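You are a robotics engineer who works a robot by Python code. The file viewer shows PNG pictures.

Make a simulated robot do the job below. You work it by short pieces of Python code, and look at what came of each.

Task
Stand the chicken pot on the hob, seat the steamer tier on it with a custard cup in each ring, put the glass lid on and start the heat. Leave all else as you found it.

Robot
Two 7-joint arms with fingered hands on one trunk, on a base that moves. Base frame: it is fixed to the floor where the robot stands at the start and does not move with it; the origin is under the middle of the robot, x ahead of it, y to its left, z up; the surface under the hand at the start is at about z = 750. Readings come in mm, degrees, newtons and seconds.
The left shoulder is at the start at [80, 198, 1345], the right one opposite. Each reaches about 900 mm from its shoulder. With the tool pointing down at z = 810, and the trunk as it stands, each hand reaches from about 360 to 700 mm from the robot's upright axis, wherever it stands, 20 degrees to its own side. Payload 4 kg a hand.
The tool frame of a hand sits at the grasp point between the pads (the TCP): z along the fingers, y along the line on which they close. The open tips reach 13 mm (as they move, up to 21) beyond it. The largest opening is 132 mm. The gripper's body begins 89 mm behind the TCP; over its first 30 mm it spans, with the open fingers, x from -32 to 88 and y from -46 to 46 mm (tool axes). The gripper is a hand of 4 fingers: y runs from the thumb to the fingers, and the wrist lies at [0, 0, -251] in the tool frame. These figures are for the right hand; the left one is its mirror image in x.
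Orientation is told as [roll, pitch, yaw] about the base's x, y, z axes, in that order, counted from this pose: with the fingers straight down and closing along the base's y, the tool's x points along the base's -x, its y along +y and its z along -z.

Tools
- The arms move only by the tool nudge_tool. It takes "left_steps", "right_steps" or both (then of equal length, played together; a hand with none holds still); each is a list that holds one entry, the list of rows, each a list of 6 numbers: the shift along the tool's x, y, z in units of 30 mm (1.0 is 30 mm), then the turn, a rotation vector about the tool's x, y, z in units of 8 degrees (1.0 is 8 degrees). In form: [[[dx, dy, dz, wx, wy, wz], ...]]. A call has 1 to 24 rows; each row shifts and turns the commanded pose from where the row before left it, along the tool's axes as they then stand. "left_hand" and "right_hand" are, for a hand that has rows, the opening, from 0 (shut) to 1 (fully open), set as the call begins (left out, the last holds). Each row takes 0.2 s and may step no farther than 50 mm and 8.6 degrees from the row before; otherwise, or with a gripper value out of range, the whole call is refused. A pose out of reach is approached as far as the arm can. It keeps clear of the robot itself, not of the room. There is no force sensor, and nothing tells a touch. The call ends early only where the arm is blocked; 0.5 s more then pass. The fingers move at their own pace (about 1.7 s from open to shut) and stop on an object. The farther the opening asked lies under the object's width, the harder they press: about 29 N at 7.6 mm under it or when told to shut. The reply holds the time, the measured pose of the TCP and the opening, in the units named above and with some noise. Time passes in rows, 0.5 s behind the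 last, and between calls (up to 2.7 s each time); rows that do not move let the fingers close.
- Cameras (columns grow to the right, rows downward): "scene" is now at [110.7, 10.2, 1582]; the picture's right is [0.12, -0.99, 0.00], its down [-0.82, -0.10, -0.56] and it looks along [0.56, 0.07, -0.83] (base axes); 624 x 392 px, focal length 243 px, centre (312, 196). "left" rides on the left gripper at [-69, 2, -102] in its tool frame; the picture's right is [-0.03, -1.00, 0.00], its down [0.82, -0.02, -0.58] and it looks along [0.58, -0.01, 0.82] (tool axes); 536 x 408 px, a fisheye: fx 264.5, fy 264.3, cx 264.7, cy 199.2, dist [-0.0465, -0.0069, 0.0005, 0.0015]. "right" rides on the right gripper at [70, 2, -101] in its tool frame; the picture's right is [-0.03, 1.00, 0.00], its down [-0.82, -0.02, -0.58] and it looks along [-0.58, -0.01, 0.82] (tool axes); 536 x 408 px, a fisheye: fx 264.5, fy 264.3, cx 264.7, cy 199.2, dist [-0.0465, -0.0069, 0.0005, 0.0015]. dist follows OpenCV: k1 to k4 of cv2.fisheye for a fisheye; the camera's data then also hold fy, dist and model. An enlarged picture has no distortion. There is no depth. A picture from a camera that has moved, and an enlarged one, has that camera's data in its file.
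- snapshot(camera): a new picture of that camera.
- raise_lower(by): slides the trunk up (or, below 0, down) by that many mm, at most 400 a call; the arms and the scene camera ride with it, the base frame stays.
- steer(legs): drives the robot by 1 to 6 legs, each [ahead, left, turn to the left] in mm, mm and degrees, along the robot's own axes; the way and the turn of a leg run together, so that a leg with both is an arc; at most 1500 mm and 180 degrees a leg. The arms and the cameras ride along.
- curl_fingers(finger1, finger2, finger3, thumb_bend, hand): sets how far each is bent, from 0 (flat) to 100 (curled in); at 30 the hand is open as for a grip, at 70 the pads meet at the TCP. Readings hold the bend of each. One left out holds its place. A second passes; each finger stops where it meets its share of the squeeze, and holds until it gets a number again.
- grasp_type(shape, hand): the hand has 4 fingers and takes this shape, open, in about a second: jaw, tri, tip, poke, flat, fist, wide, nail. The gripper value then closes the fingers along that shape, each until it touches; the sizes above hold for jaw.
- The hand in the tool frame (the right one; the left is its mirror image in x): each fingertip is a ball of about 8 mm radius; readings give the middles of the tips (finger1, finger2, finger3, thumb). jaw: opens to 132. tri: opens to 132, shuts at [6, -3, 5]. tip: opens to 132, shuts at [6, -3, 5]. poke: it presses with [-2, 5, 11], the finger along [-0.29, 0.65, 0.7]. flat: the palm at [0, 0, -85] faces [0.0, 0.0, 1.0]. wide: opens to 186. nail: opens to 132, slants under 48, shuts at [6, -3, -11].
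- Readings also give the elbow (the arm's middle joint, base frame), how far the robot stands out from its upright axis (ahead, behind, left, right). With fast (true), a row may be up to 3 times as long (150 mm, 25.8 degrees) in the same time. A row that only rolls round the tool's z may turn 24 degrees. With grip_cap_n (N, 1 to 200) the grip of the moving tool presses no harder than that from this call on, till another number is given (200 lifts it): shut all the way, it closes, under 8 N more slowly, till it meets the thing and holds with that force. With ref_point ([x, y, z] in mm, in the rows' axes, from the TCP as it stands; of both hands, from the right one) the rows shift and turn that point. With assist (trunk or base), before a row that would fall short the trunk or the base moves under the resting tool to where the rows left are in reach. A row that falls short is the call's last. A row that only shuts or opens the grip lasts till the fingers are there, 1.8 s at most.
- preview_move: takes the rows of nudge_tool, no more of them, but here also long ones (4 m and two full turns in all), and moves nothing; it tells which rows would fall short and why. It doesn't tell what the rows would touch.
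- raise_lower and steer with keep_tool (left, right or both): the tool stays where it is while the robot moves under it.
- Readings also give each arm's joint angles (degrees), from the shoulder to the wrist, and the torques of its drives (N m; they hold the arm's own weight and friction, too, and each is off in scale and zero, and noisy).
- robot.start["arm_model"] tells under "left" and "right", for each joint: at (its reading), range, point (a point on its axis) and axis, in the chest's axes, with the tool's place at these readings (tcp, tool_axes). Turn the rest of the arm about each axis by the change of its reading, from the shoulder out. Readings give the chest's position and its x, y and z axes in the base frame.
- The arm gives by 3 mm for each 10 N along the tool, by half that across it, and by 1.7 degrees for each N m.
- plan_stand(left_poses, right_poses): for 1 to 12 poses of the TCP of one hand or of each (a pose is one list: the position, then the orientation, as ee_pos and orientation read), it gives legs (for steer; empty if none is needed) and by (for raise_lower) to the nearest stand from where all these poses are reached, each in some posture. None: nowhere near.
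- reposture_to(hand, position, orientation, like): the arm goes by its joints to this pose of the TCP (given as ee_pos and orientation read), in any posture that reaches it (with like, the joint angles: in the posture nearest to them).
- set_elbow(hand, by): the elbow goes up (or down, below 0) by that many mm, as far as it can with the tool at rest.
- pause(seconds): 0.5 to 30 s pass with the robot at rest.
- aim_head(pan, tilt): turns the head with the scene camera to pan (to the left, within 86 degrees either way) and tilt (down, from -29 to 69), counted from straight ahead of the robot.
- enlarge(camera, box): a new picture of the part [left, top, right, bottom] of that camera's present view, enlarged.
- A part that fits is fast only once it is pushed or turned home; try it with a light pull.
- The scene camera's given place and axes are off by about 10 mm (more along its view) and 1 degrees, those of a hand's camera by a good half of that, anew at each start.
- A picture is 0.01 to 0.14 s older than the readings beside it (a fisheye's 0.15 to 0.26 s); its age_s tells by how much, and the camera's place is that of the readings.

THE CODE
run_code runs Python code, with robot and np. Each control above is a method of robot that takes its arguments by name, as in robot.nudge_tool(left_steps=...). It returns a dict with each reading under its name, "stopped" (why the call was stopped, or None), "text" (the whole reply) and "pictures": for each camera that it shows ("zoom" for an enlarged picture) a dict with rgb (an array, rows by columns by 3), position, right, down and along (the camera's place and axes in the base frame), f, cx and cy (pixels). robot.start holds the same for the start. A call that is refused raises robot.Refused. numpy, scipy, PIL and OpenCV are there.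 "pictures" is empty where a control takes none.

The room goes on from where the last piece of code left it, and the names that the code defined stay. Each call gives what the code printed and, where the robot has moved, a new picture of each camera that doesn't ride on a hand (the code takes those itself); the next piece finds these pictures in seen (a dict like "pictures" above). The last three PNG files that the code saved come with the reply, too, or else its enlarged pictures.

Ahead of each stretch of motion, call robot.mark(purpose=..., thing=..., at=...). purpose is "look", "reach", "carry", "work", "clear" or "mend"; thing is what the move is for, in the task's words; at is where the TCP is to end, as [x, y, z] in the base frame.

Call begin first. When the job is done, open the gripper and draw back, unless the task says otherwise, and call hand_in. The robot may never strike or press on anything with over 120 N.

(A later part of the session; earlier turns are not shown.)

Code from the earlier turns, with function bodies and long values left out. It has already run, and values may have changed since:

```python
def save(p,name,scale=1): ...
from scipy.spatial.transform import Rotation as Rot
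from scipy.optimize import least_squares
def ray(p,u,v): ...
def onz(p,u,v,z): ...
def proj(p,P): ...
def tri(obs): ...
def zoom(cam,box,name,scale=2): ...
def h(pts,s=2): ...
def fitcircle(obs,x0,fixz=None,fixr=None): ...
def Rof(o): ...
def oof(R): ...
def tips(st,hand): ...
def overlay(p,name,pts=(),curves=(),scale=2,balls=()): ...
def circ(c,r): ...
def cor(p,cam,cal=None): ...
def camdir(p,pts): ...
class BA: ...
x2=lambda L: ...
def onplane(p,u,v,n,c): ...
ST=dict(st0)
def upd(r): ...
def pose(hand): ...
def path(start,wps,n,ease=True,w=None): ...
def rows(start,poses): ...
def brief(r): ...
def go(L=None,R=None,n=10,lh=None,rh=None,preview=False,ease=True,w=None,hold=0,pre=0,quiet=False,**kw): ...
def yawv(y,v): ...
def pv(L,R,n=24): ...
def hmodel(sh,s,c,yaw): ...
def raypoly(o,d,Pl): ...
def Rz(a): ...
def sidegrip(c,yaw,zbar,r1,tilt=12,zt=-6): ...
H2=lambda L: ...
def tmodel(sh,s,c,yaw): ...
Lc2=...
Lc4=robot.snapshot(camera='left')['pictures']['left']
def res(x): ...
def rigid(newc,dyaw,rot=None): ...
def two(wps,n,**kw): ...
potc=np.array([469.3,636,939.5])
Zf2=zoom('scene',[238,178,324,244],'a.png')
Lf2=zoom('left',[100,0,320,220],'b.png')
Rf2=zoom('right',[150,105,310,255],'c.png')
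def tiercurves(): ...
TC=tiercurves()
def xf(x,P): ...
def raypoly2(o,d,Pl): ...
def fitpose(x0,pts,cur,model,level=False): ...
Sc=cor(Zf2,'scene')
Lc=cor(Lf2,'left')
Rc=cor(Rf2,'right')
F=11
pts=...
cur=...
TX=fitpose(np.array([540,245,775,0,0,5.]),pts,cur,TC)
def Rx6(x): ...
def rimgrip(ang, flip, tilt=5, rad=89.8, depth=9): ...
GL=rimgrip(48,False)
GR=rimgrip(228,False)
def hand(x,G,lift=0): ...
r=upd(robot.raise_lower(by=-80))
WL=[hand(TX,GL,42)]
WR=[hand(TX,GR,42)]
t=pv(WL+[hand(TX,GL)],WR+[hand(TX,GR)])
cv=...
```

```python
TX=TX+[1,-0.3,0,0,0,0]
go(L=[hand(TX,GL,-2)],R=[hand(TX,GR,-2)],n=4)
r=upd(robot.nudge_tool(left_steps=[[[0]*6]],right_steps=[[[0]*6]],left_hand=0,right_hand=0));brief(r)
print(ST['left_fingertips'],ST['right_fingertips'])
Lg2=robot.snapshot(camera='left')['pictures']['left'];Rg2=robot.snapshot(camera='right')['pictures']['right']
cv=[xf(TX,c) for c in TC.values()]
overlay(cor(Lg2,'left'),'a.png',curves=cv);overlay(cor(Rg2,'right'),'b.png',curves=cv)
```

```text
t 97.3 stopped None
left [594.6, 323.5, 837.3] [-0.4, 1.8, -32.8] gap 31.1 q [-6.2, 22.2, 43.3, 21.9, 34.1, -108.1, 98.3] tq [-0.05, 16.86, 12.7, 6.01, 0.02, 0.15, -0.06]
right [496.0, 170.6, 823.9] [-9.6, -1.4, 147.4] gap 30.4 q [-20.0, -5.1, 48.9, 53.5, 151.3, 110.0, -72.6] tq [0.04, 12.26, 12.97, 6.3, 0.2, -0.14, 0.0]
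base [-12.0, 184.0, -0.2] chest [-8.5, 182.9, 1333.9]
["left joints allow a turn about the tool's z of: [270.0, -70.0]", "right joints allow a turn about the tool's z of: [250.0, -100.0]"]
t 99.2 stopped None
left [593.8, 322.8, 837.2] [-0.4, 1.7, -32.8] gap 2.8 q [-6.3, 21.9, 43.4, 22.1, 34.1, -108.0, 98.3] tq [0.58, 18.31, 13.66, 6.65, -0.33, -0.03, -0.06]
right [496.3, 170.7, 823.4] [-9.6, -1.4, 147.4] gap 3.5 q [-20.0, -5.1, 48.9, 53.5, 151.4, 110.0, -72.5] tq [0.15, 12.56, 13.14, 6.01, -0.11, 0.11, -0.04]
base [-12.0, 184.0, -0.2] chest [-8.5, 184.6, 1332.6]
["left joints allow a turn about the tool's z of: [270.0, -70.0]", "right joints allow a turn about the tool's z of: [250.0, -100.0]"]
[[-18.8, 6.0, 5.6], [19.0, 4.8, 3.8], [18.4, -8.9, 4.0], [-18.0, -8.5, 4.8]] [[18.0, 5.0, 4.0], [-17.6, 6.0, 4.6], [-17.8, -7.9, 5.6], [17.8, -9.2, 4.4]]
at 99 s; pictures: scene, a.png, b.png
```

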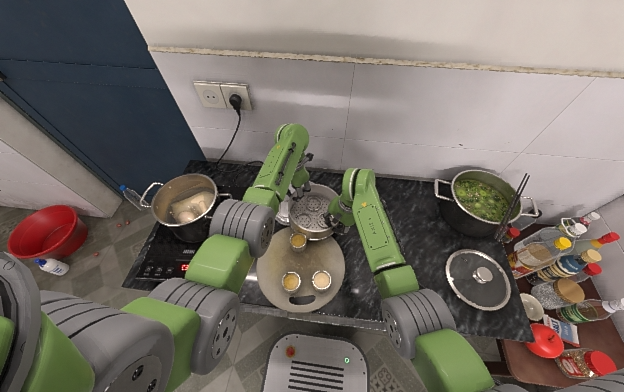

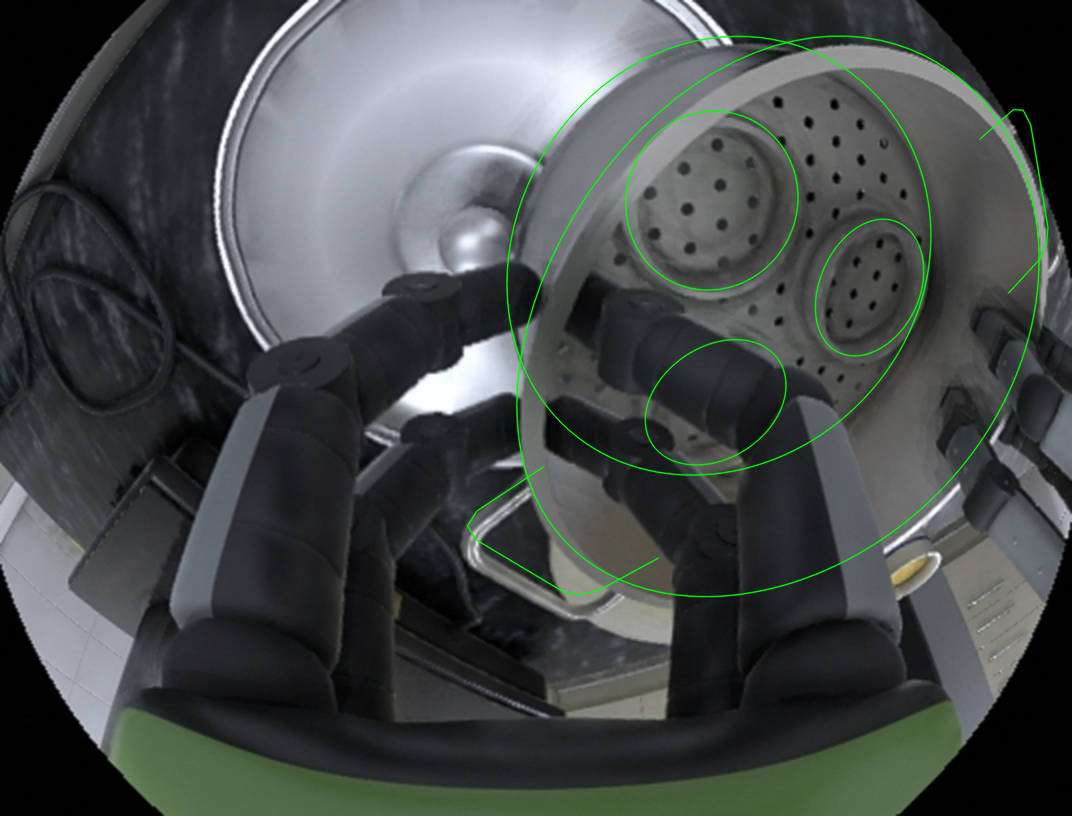

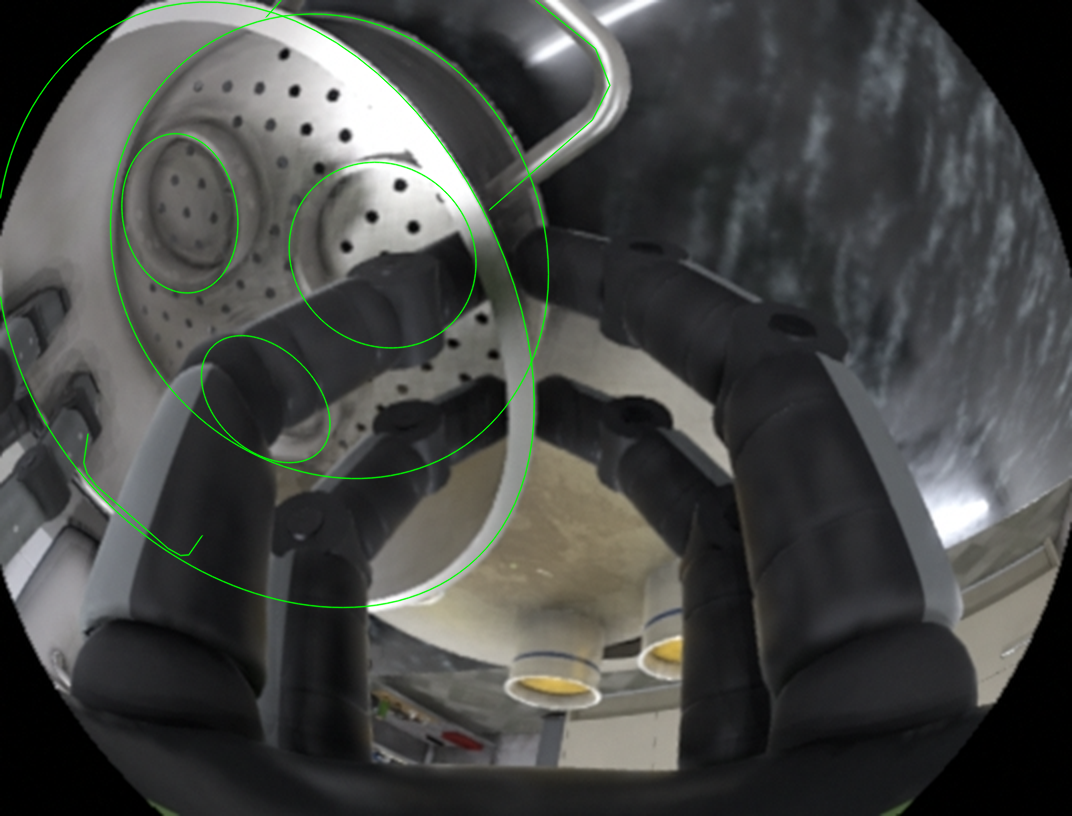

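```python
def regrip(X):
    out=[]
    for hd in('left','right'):
        p,R=pose(hd);out.append((Rx6(X).T@(p-X[:3]),Rx6(X).T@R))
    return out
def movetier(Xs,n,X0,w=None,ease=True,**kw):
    GL_,GR_=regrip(X0)
    P=path((X0[:3],Rx6(X0)),[(np.array(X[:3],float),Rx6(np.array(X,float))) for X in Xs],n,ease,w)
    a={}
    for hd,G in(('left',GL_),('right',GR_)):
        a[hd+'_steps']=[rows(pose(hd),[(p+R@G[0],R@G[1]) for p,R in P])]
    t=robot.preview_move(**a)['text']
    if 'every row' not in t: print(t);return None
    r=upd(robot.nudge_tool(**a,**kw));brief(r);return r
robot.mark(purpose='carry',thing='steamer tier',at=[533,700,998])
X0=TX+[0,0,1.5,0.8,-0.3,0]
X1=np.array([500,285,885,0,0,-2.])
GL1,GR1=regrip(X0)
movetier([X0+[3,-1,28,-1,0.5,0],[546,253,832,1,0,6],X1],12,X0,w=[30,40,80])
print(ST['left_fingertips'],ST['right_fingertips'])
Lg3=robot.snapshot(camera='left')['pictures']['left'];Rg3=robot.snapshot(camera='right')['pictures']['right']
Zg3=robot.enlarge(camera='scene',box=[225,150,375,275])['pictures']['zoom']
cv=[xf(X1,c) for c in TC.values()]
overlay(cor(Lg3,'left'),'a.png',curves=cv);overlay(cor(Rg3,'right'),'b.png',curves=cv);overlay(cor(Zg3,'scene'),'c.png',curves=cv)
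```

```text
t 102.4 stopped None
left [562.7, 350.9, 949.2] [-5.6, 0.0, -43.9] gap 2.9 q [-1.1, 10.5, 69.7, 21.6, 53.7, -133.5, 97.8] tq [-0.78, 16.2, 13.47, 6.0, 0.49, 0.15, -0.05]
right [437.9, 219.9, 952.9] [-4.1, 0.6, 136.2] gap 3.6 q [-32.7, -13.0, 71.9, 55.4, 124.8, 142.1, -69.3] tq [0.18, 12.74, 14.66, 6.46, 0.1, -0.17, -0.05]
base [-12.0, 184.0, -0.2] chest [-9.0, 185.1, 1332.1]
["left joints allow a turn about the tool's z of: [290.0, -80.0]", "right joints allow a turn about the tool's z of: [260.0, -110.0]"]
[[-18.5, 6.0, 3.8], [16.8, 5.5, 3.8], [18.4, -8.9, 4.0], [-18.0, -8.5, 4.8]] [[18.0, 5.0, 4.0], [-17.6, 6.0, 4.6], [-17.8, -7.9, 5.6], [17.8, -9.2, 4.4]]
at 102 s; pictures: scene, a.png, b.png, c.png
```

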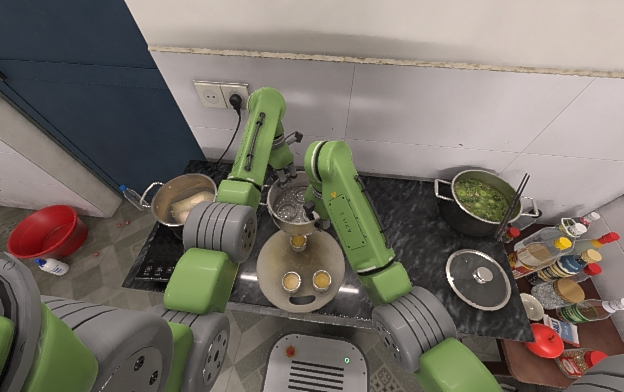

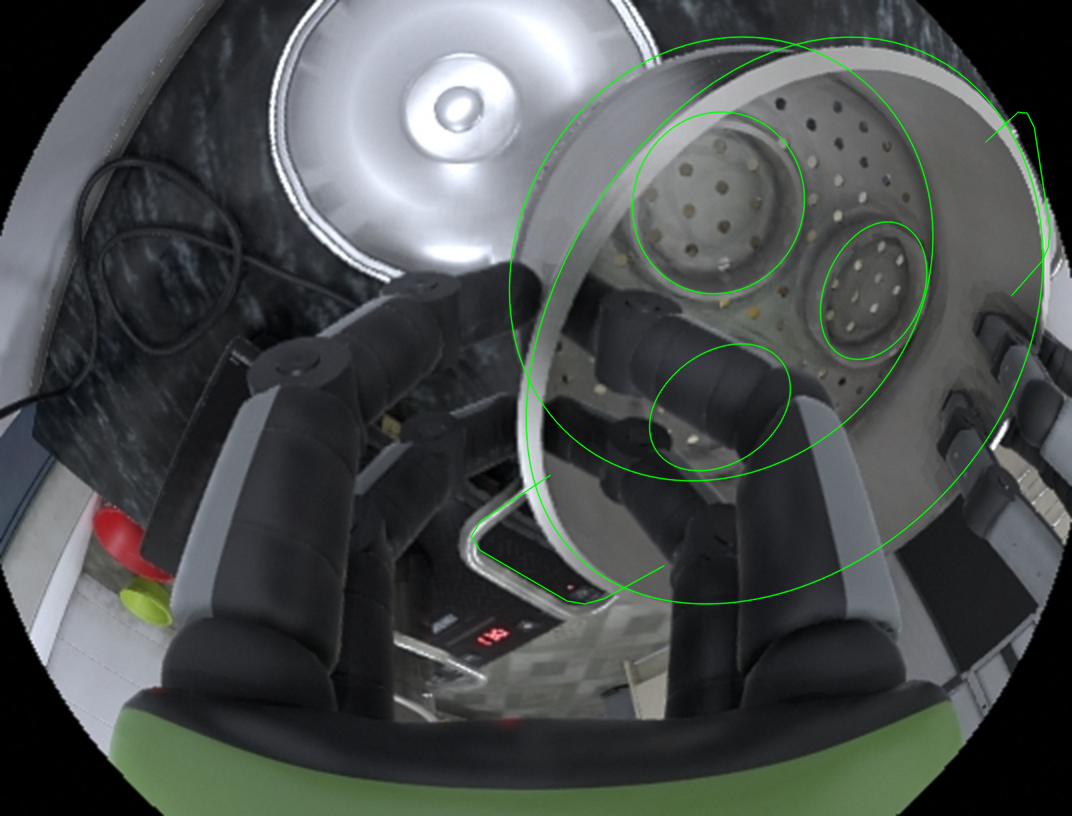

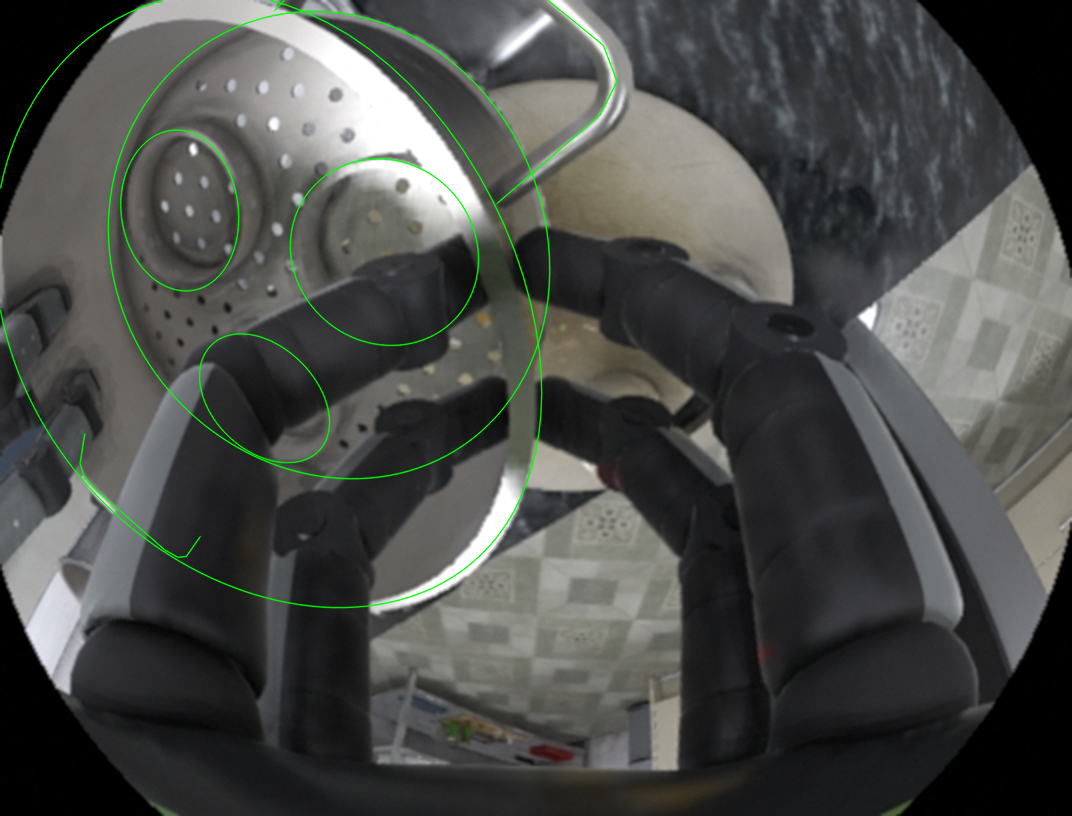

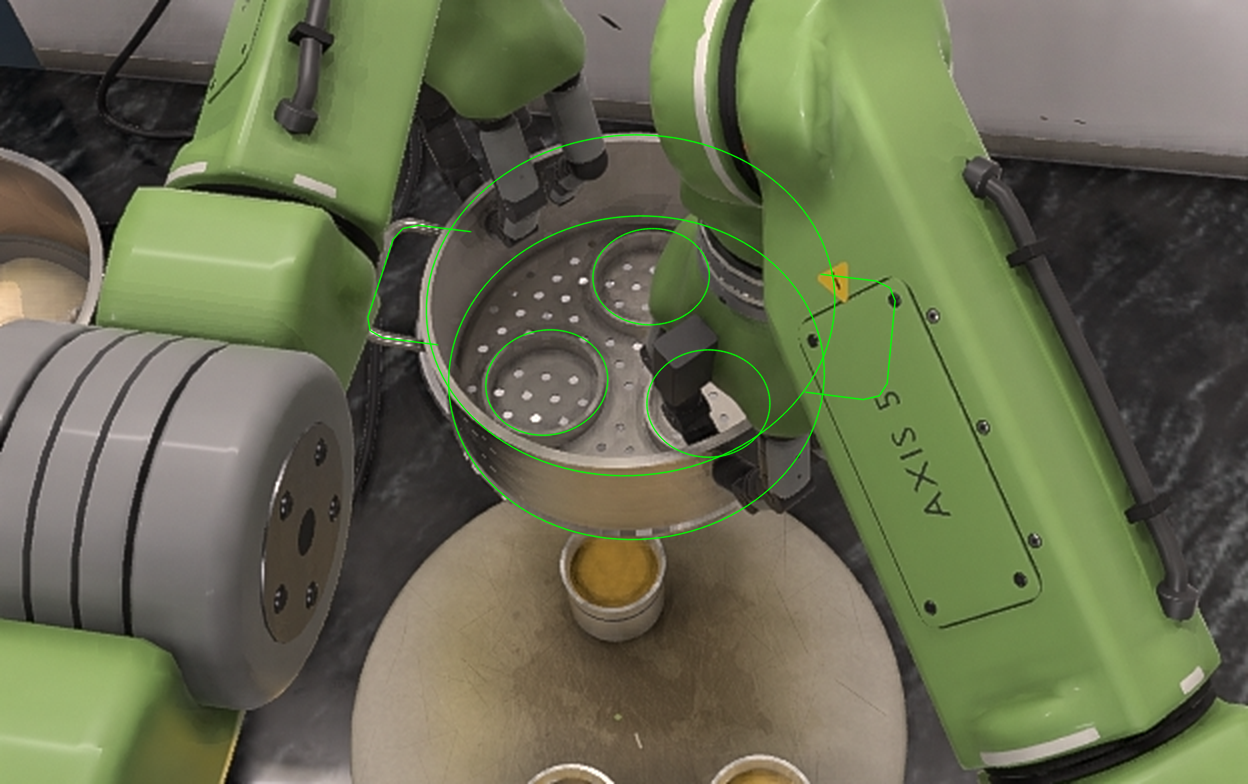

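```python
GL1,GR1=regrip(X1)
def tierfromhands(G=None):
    GL_,GR_=G or (GL1,GR1)
    pl,Rl=pose('left');pr,Rr=pose('right')
    A=np.array([GL_[0],GR_[0]]+[GL_[0]+GL_[1][:,i]*40 for i in range(3)]+[GR_[0]+GR_[1][:,i]*40 for i in range(3)])
    Bq=np.array([pl,pr]+[pl+Rl[:,i]*40 for i in range(3)]+[pr+Rr[:,i]*40 for i in range(3)])
    Q,_=Rot.align_vectors(Bq-Bq.mean(0),A-A.mean(0))
    return np.r_[Bq.mean(0)-Q.apply(A.mean(0)),Q.as_euler('xyz',degrees=True)]
r=upd(robot.raise_lower(by=82));print(ST['left_finger_gap'],ST['right_finger_gap'],tierfromhands())
if ST['left_finger_gap']>1.5 and ST['right_finger_gap']>1.5:
    r=upd(robot.steer(legs=[[-30,344,0.2]]));brief(r)
    X2=tierfromhands();print(X2)
    Lh1=robot.snapshot(camera='left')['pictures']['left'];Rh1=robot.snapshot(camera='right')['pictures']['right']
    Zh2=robot.enlarge(camera='scene',box=[245,170,365,265])['pictures']['zoom']
    cv=[xf(X2,TC['rim']),xf(X2,TC['flange']),circ(potc,95.4)]
    overlay(cor(Lh1,'left'),'a.png',curves=cv);overlay(cor(Rh1,'right'),'b.png',curves=cv);overlay(cor(Zh2,'scene'),'c.png',curves=cv)
```

```text
3.2 3.6 [498.7 285.5 967.2  -0.2   0.1  -2.2]
t 107.1 stopped None
left [530.0, 705.7, 1030.7] [-5.7, -0.1, -43.4] gap 3.1 q [-1.1, 10.3, 69.7, 22.0, 53.8, -133.8, 98.0] tq [-0.9, 16.45, 13.01, 6.04, 0.6, 0.28, -0.1]
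right [406.1, 575.7, 1036.6] [-4.0, 0.6, 136.9] gap 3.6 q [-32.7, -13.1, 72.3, 54.9, 125.0, 141.8, -69.1] tq [-0.05, 13.28, 14.1, 6.22, 0.17, -0.27, -0.06]
base [-41.6, 532.3, 0.2] chest [-38.1, 532.4, 1413.7]
[467.5 639.7 967.6  -0.6   0.3  -1.9]
at 107 s; pictures: scene, a.png, b.png, c.png
```

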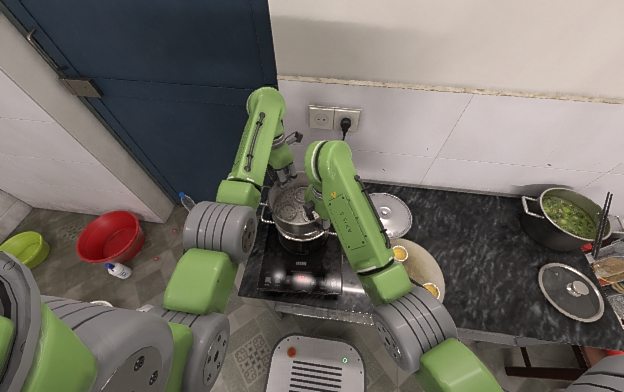

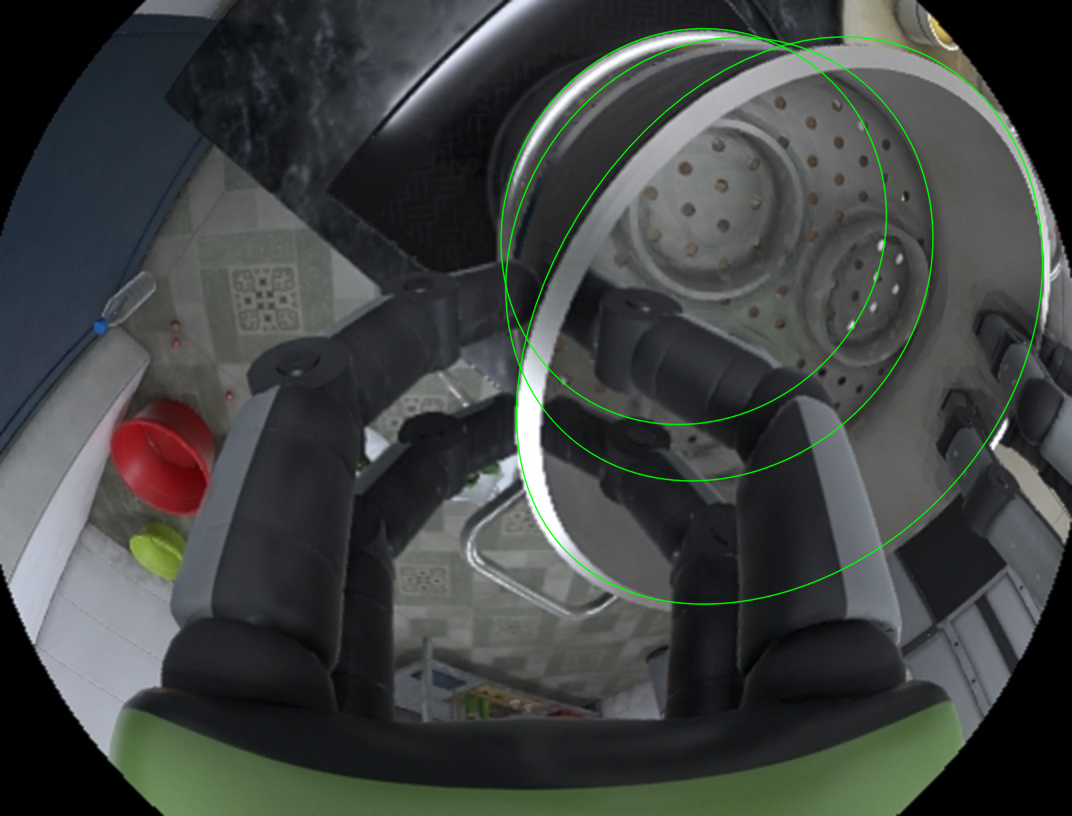

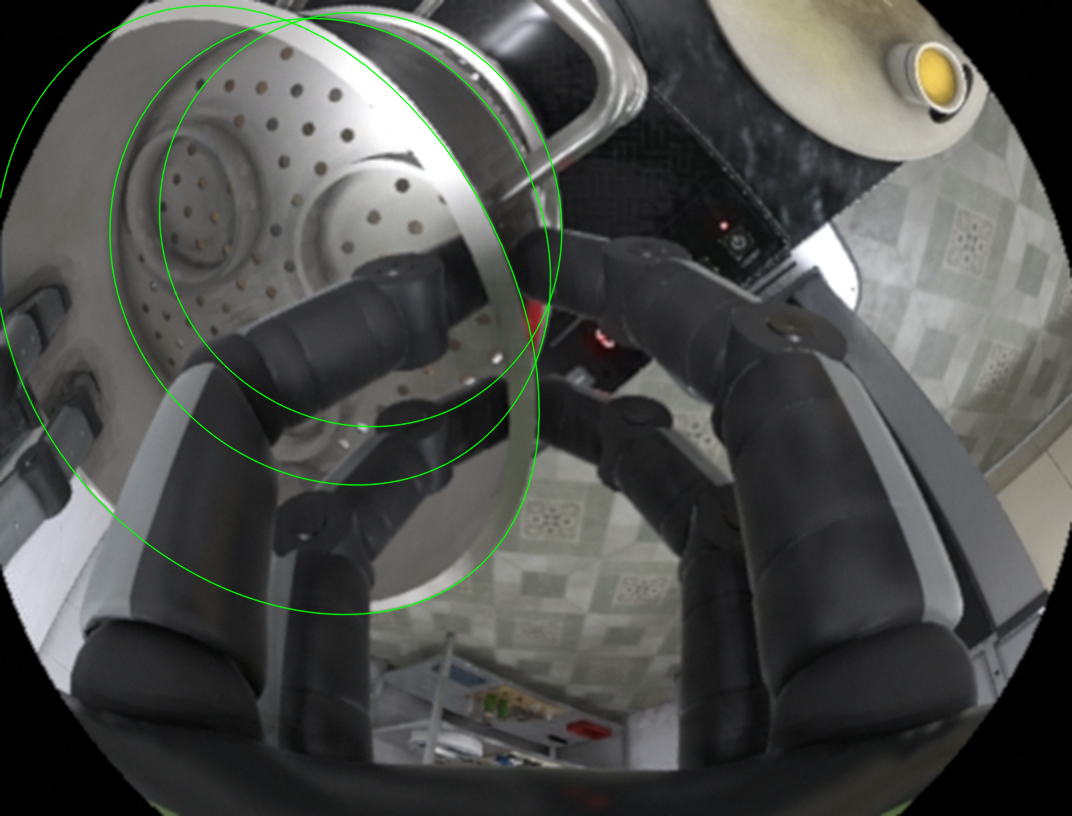

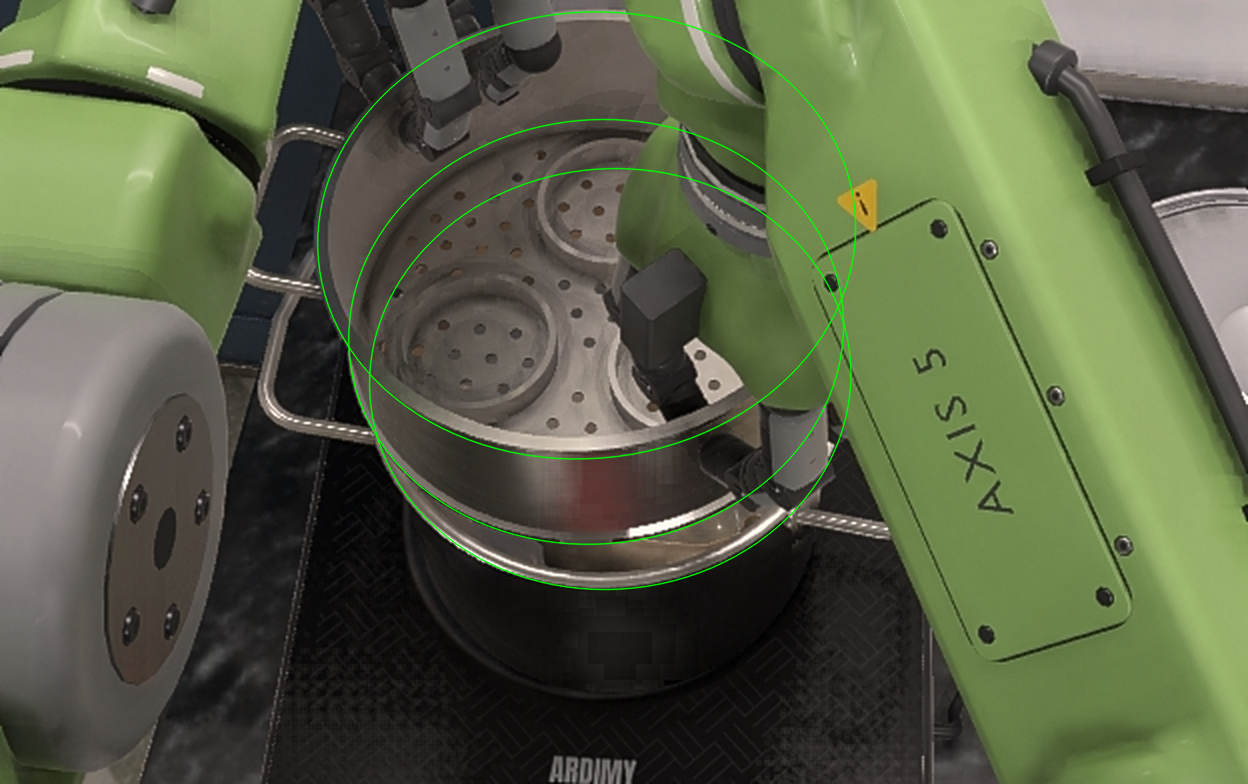

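```python
Lh2=zoom('left',[240,5,470,200],'a.png')
Rh2=zoom('right',[60,0,300,160],'b.png')
Zh3=zoom('scene',[262,195,337,247],'c.png')
```

```text
at 107 s; pictures: a.png, b.png, c.png
```

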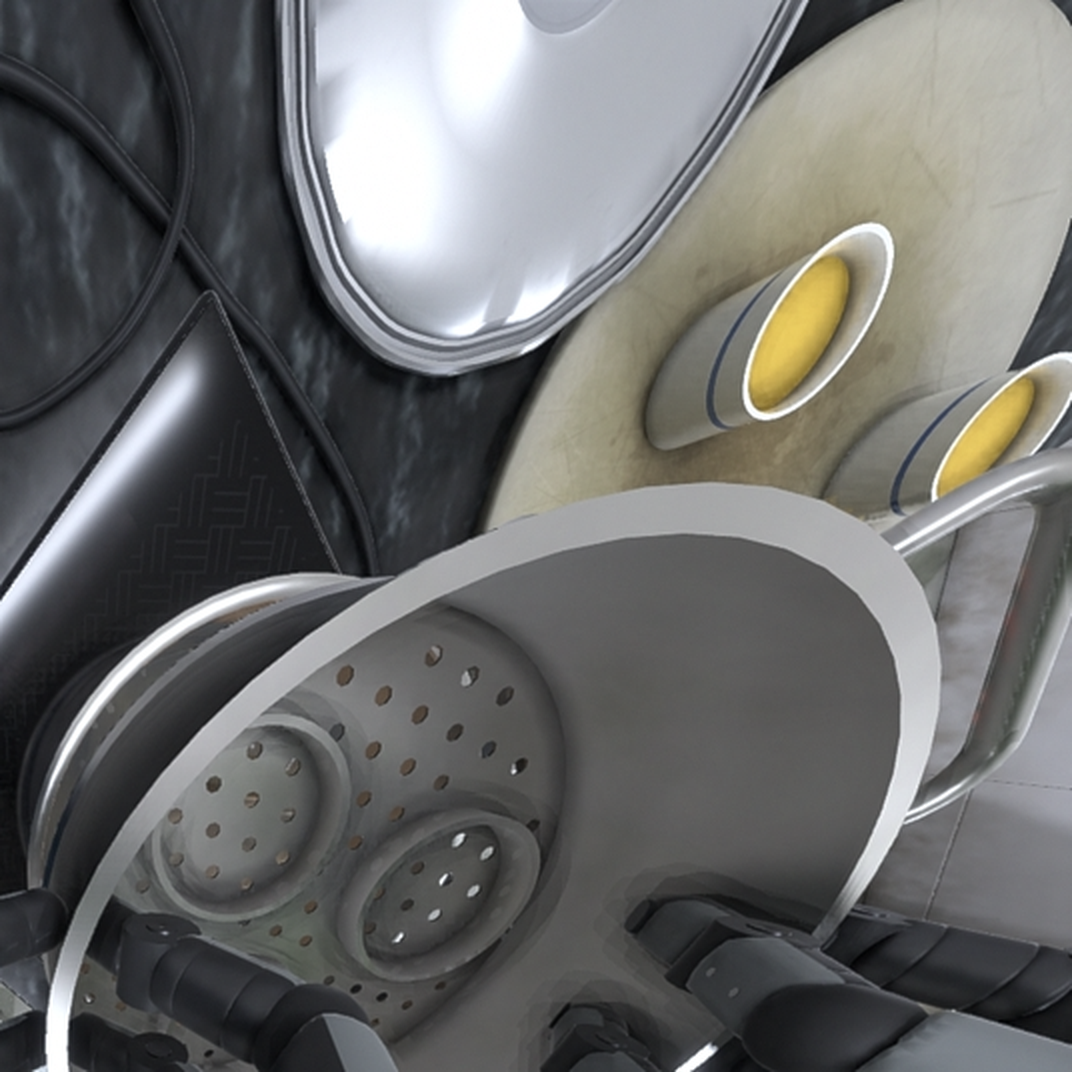

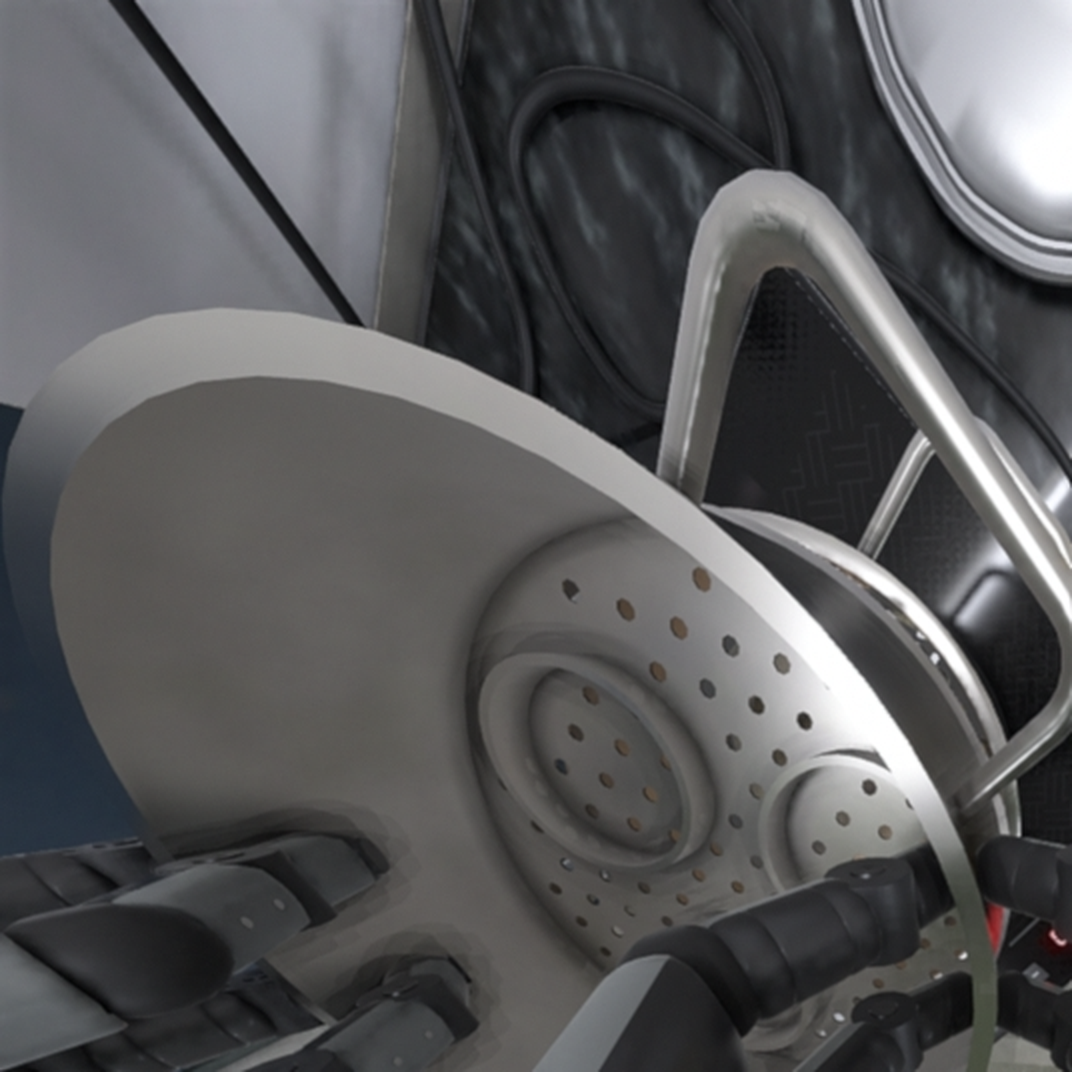

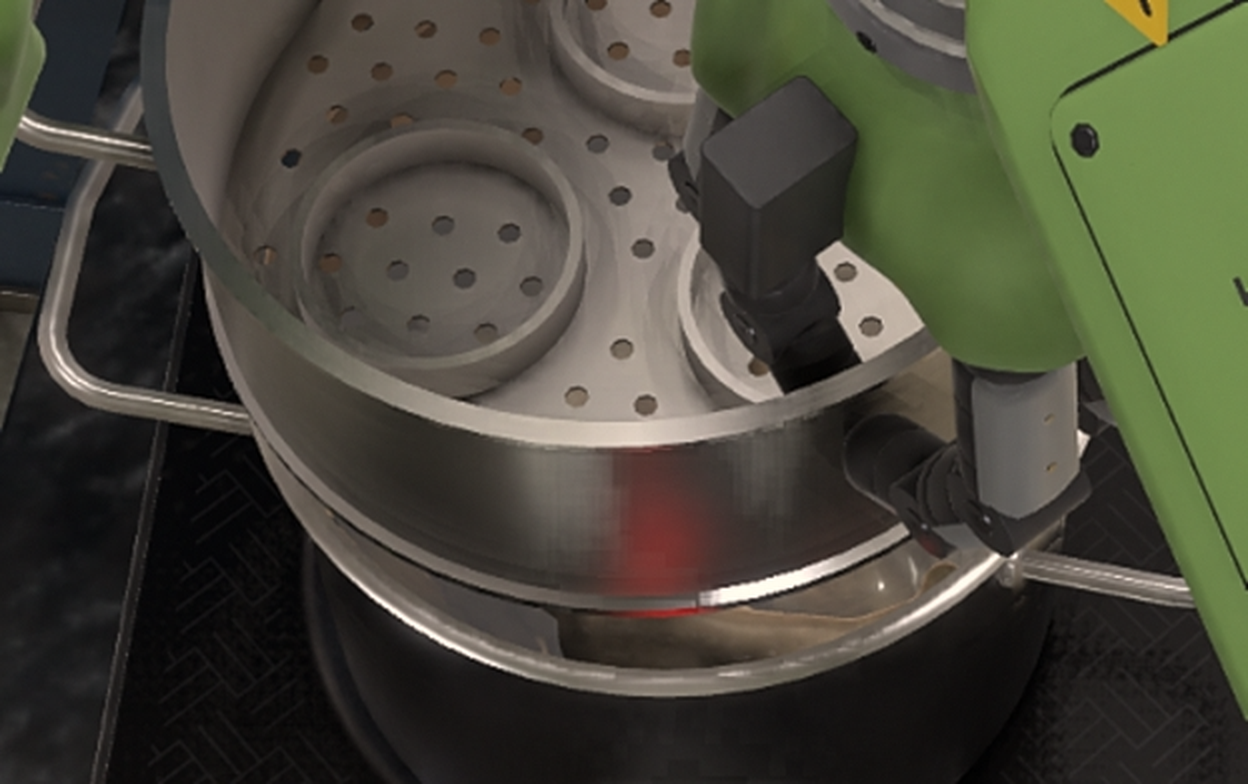

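```python
HOLES=np.array([(12*k,14*j+(7 if k%2==0 else 0),11.) for k in range(-7,8) for j in range(-7,7) if np.hypot(12*k,14*j+(7 if k%2==0 else 0))<84])
def match(p,X,uvs):
    q=proj(p,xf(X,HOLES))*2;out=[]
    for uv in uvs:
        d=np.linalg.norm(q-uv,axis=1);i=np.argsort(d)
        if d[i[0]]<0.55*d[i[1]]: out.append((HOLES[i[0]],uv))
    print(len(out),'of',len(uvs));return out
Sc=cor(Zh3,'scene');Lc=cor(Lh2,'left');Rc=cor(Rh2,'right')
cur=[(Sc,'rim',[(140,50),(165,190),(250,310),(400,405),(610,447),(780,424),(900,375)]),(Sc,'flange',[(203,290),(250,415),(380,535),(600,611),(760,601),(890,550)]),
(Lc,'rim',[(47,1040),(70,920),(150,790),(300,642),(480,535),(700,482),(870,525),(942,680),(905,820)]),(Rc,'rim',[(3,510),(60,362),(220,308),(450,358),(650,470),(800,610),(920,760),(985,900),(997,1000)])]
X=fitpose(X2,[],cur,TC)
pts=[(Sc,match(Sc,X,[(642,247),(619,195),(598,143),(622,348),(576,396),(646,404),(291,158),(362,22),(489,36),(443,225),(464,278),(870,326)])),
(Lc,match(Lc,X,[(213,784),(212,830),(254,749),(251,799),(249,845),(345,675),(383,694),(419,714),(433,655),(455,732),(505,695),(407,766),(441,782),(446,879),(407,904),(305,941)])),
(Rc,match(Rc,X,[(570,589),(625,609),(679,627),(730,646),(781,662),(701,579),(756,704),(804,720),(733,742),(622,746),(605,779),(575,732),(842,819),(869,787),(884,832),(581,921)]))]
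X3=fitpose(X,pts,cur,TC)
ob=[(Sc,H2([(258,450),(320,545),(420,628),(530,680),(660,697),(800,680),(920,626),(995,565)])),(Lc,H2([(26,865),(45,765),(100,683),(180,614),(260,581),(320,573)])),(Rc,H2([(760,511),(850,548),(930,612),(985,690),(1012,760),(1021,820)]))]
print('pot',fitcircle(ob,[469,636,940,95.4],fixr=95.4),fitcircle(ob,[469,636,940,95.4],fixr=95.4,fixz=939.5))
for o in ob: print(fitcircle([o],[469,636,940,95.4],fixr=95.4,fixz=939.5))
print('scene flange',fitcircle([(Sc,H2(cur[1][2]))],[469,636,978,94],fixr=94,fixz=X3[2]+11))
cv=[xf(X3,c) for c in TC.values()]+[circ(potc,95.4)]
overlay(Lc,'a.png',curves=cv);overlay(Rc,'b.png',curves=cv);overlay(Sc,'c.png',curves=cv)
```

```text
fit [465.3 639.4 971.8  -0.4   1.3  -0.4] rms 0.86
12 of 12
16 of 16
12 of 16
fit [465.6 639.2 971.4  -0.7   1.1  -1.1] rms 1.15
pot (array([469.2, 635.8, 940.3,  95.4]), 1.3273547548148734) (array([469.3, 635.8, 939.5,  95.4]), 1.334348162060832)
(array([469.5, 637.4, 939.5,  95.4]), 0.36381674162577504)
(array([469.1, 638.6, 939.5,  95.4]), 0.469163066039697)
(array([470.5, 634.1, 939.5,  95.4]), 0.23279018960254533)
scene flange (array([466.7, 639.6, 982.4,  94. ]), 0.41737401297132176)
at 107 s; pictures: a.png, b.png, c.png
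```

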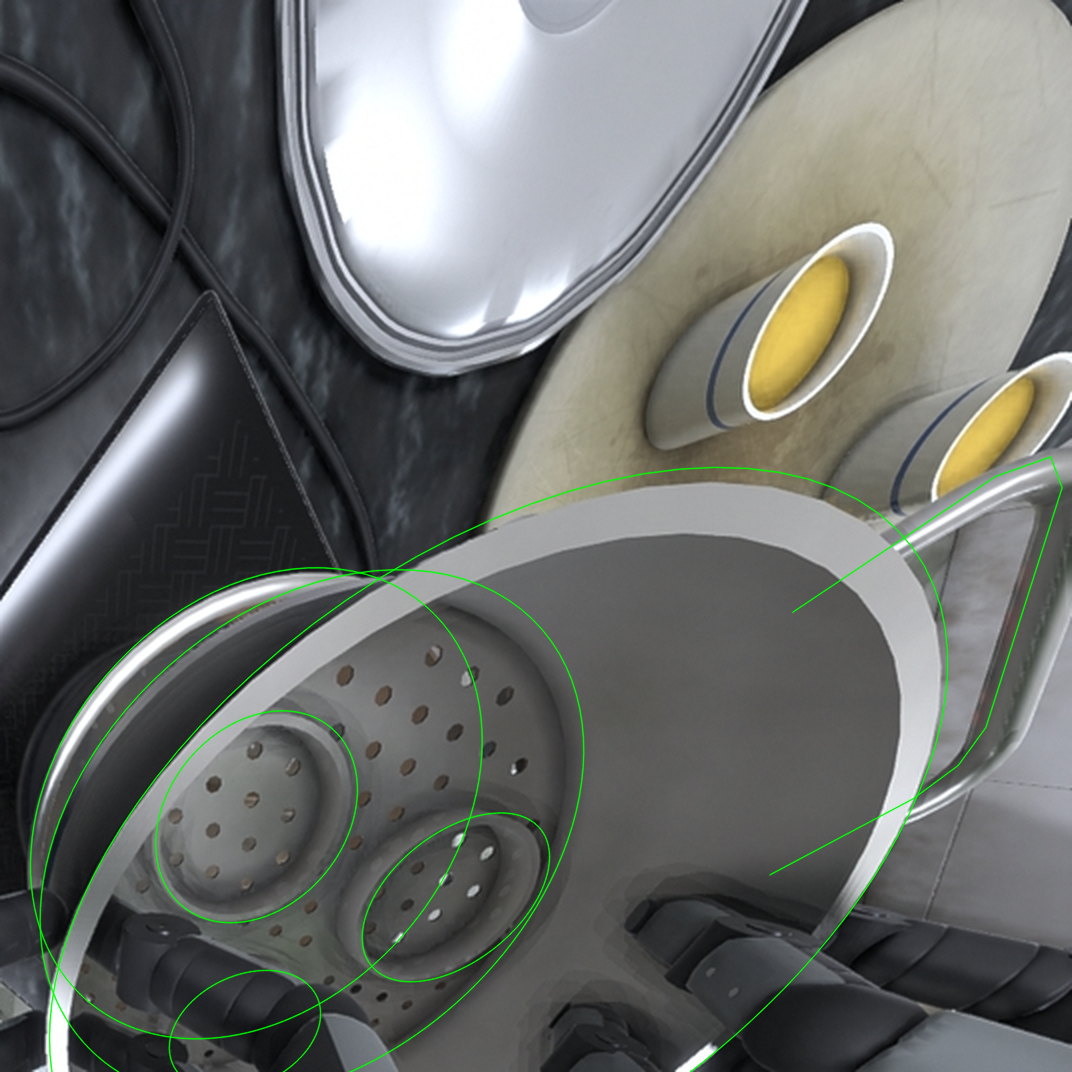

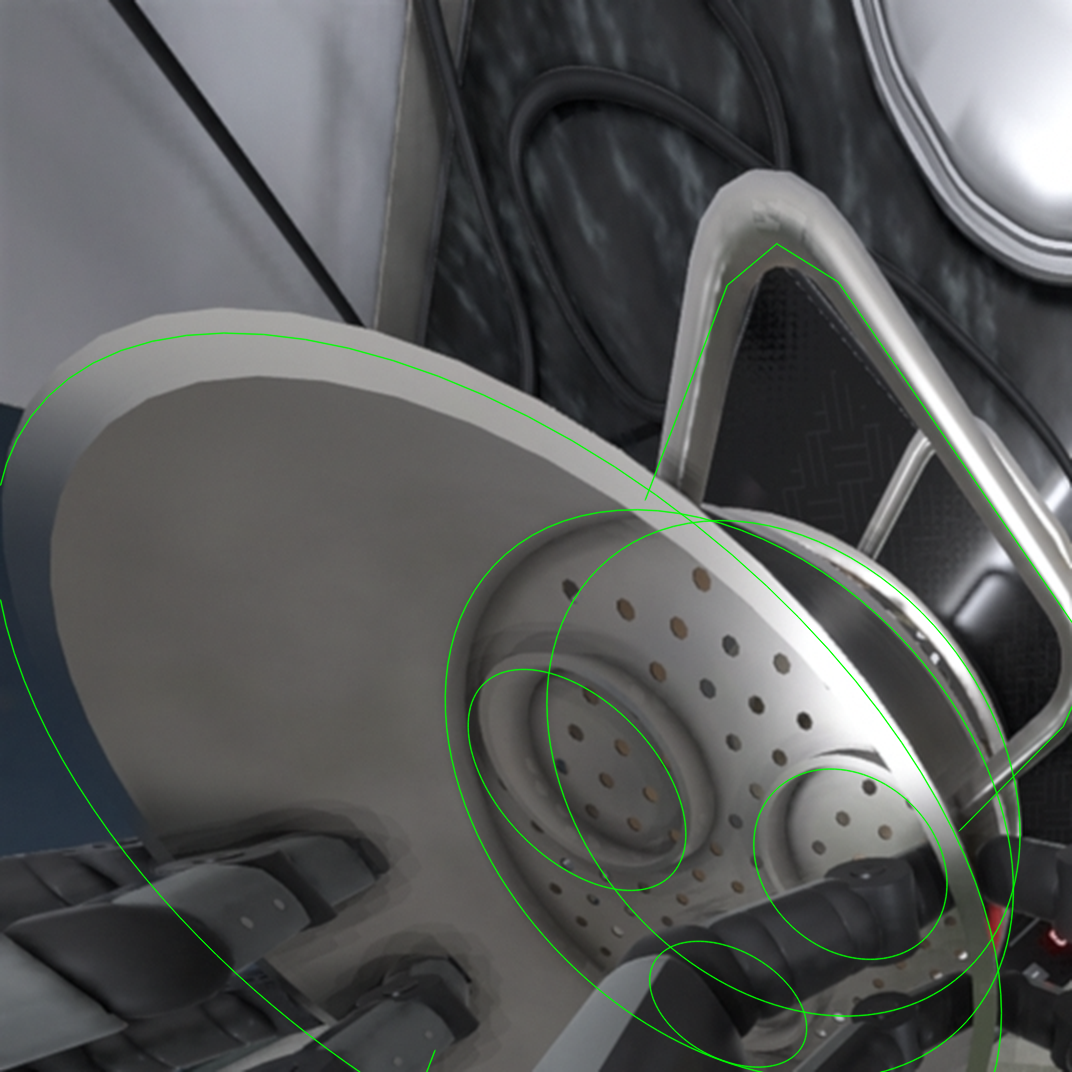

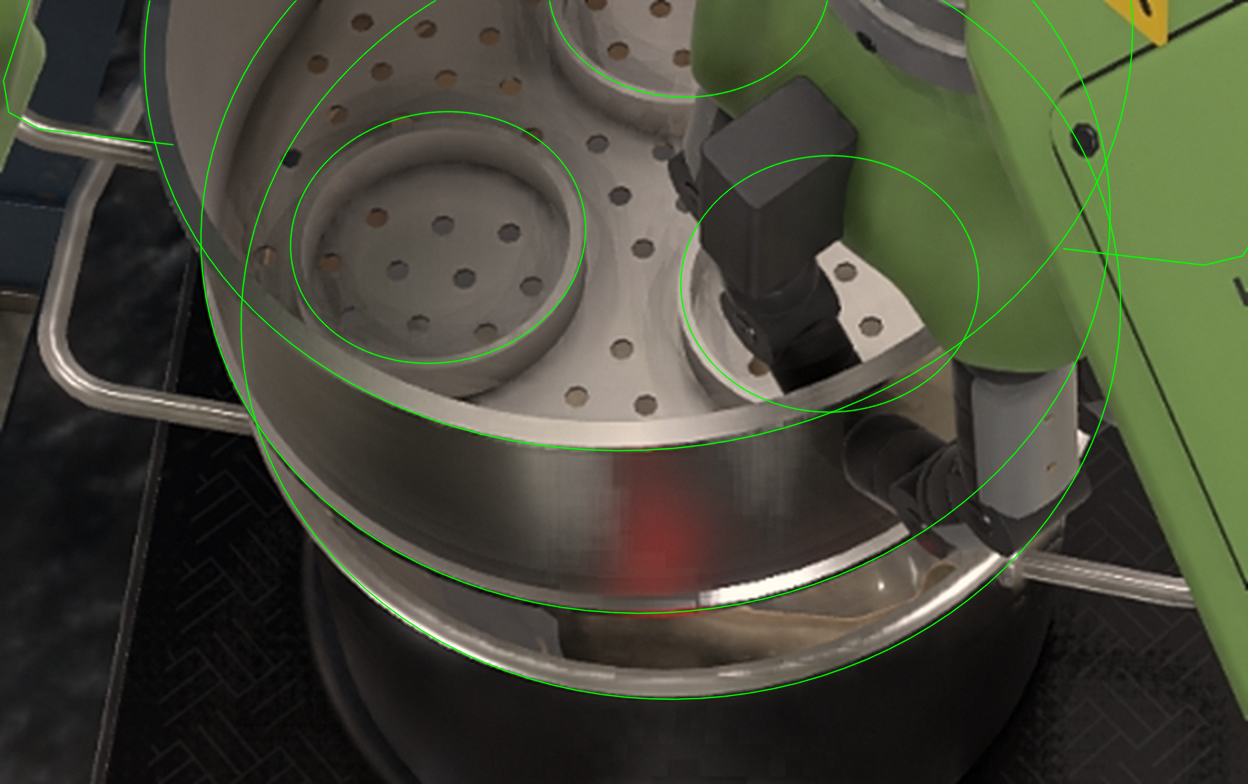

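```python
X3=np.array([465.7,639.3,971.4,-0.6,1.1,-1.1])
GL1,GR1=regrip(X3)
Xs=np.array([469.4,636.5,932.5,0,0,-1.5])
robot.mark(purpose='carry',thing='steamer tier',at=hand(Xs,GL1)[0].tolist())
movetier([Xs+[0,0,16,0,0,0],Xs],9,X3,w=[1,1.2])
X4=tierfromhands();print(X4,ST['left_fingertips'],ST['right_fingertips'])
Lh4=robot.snapshot(camera='left')['pictures']['left'];Rh4=robot.snapshot(camera='right')['pictures']['right']
save(Lh4,'a.png',2);save(Rh4,'b.png',2)
Zh4=zoom('scene',[262,195,337,247],'c.png')
```

```text
t 109.4 stopped None
left [533.5, 699.9, 996.9] [-4.2, -0.5, -43.7] gap 3.1 q [-1.9, 9.6, 64.2, 25.4, 48.4, -126.8, 93.4] tq [0.71, 14.78, 11.4, 4.99, -0.23, 0.04, -0.03]
right [407.7, 571.5, 996.8] [-5.3, 1.0, 136.4] gap 3.6 q [-32.2, -13.2, 64.2, 59.7, 131.3, 133.0, -62.8] tq [0.1, 11.18, 13.02, 5.87, -0.04, 0.2, -0.06]
base [-41.6, 532.2, 0.2] chest [-40.0, 532.8, 1414.7]
["left joints allow a turn about the tool's z of: [290.0, -80.0]", "right joints allow a turn about the tool's z of: [260.0, -120.0]"]
[469.8 635.5 934.6   0.5  -0.4  -1.8] [[-18.1, 5.7, 5.1], [16.8, 5.5, 3.8], [18.4, -8.9, 4.0], [-18.9, -8.9, 4.0]] [[18.0, 5.0, 4.0], [-17.6, 6.0, 4.6], [-17.8, -7.9, 5.6], [17.8, -9.2, 4.4]]
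at 109 s; pictures: scene, a.png, b.png, c.png
```

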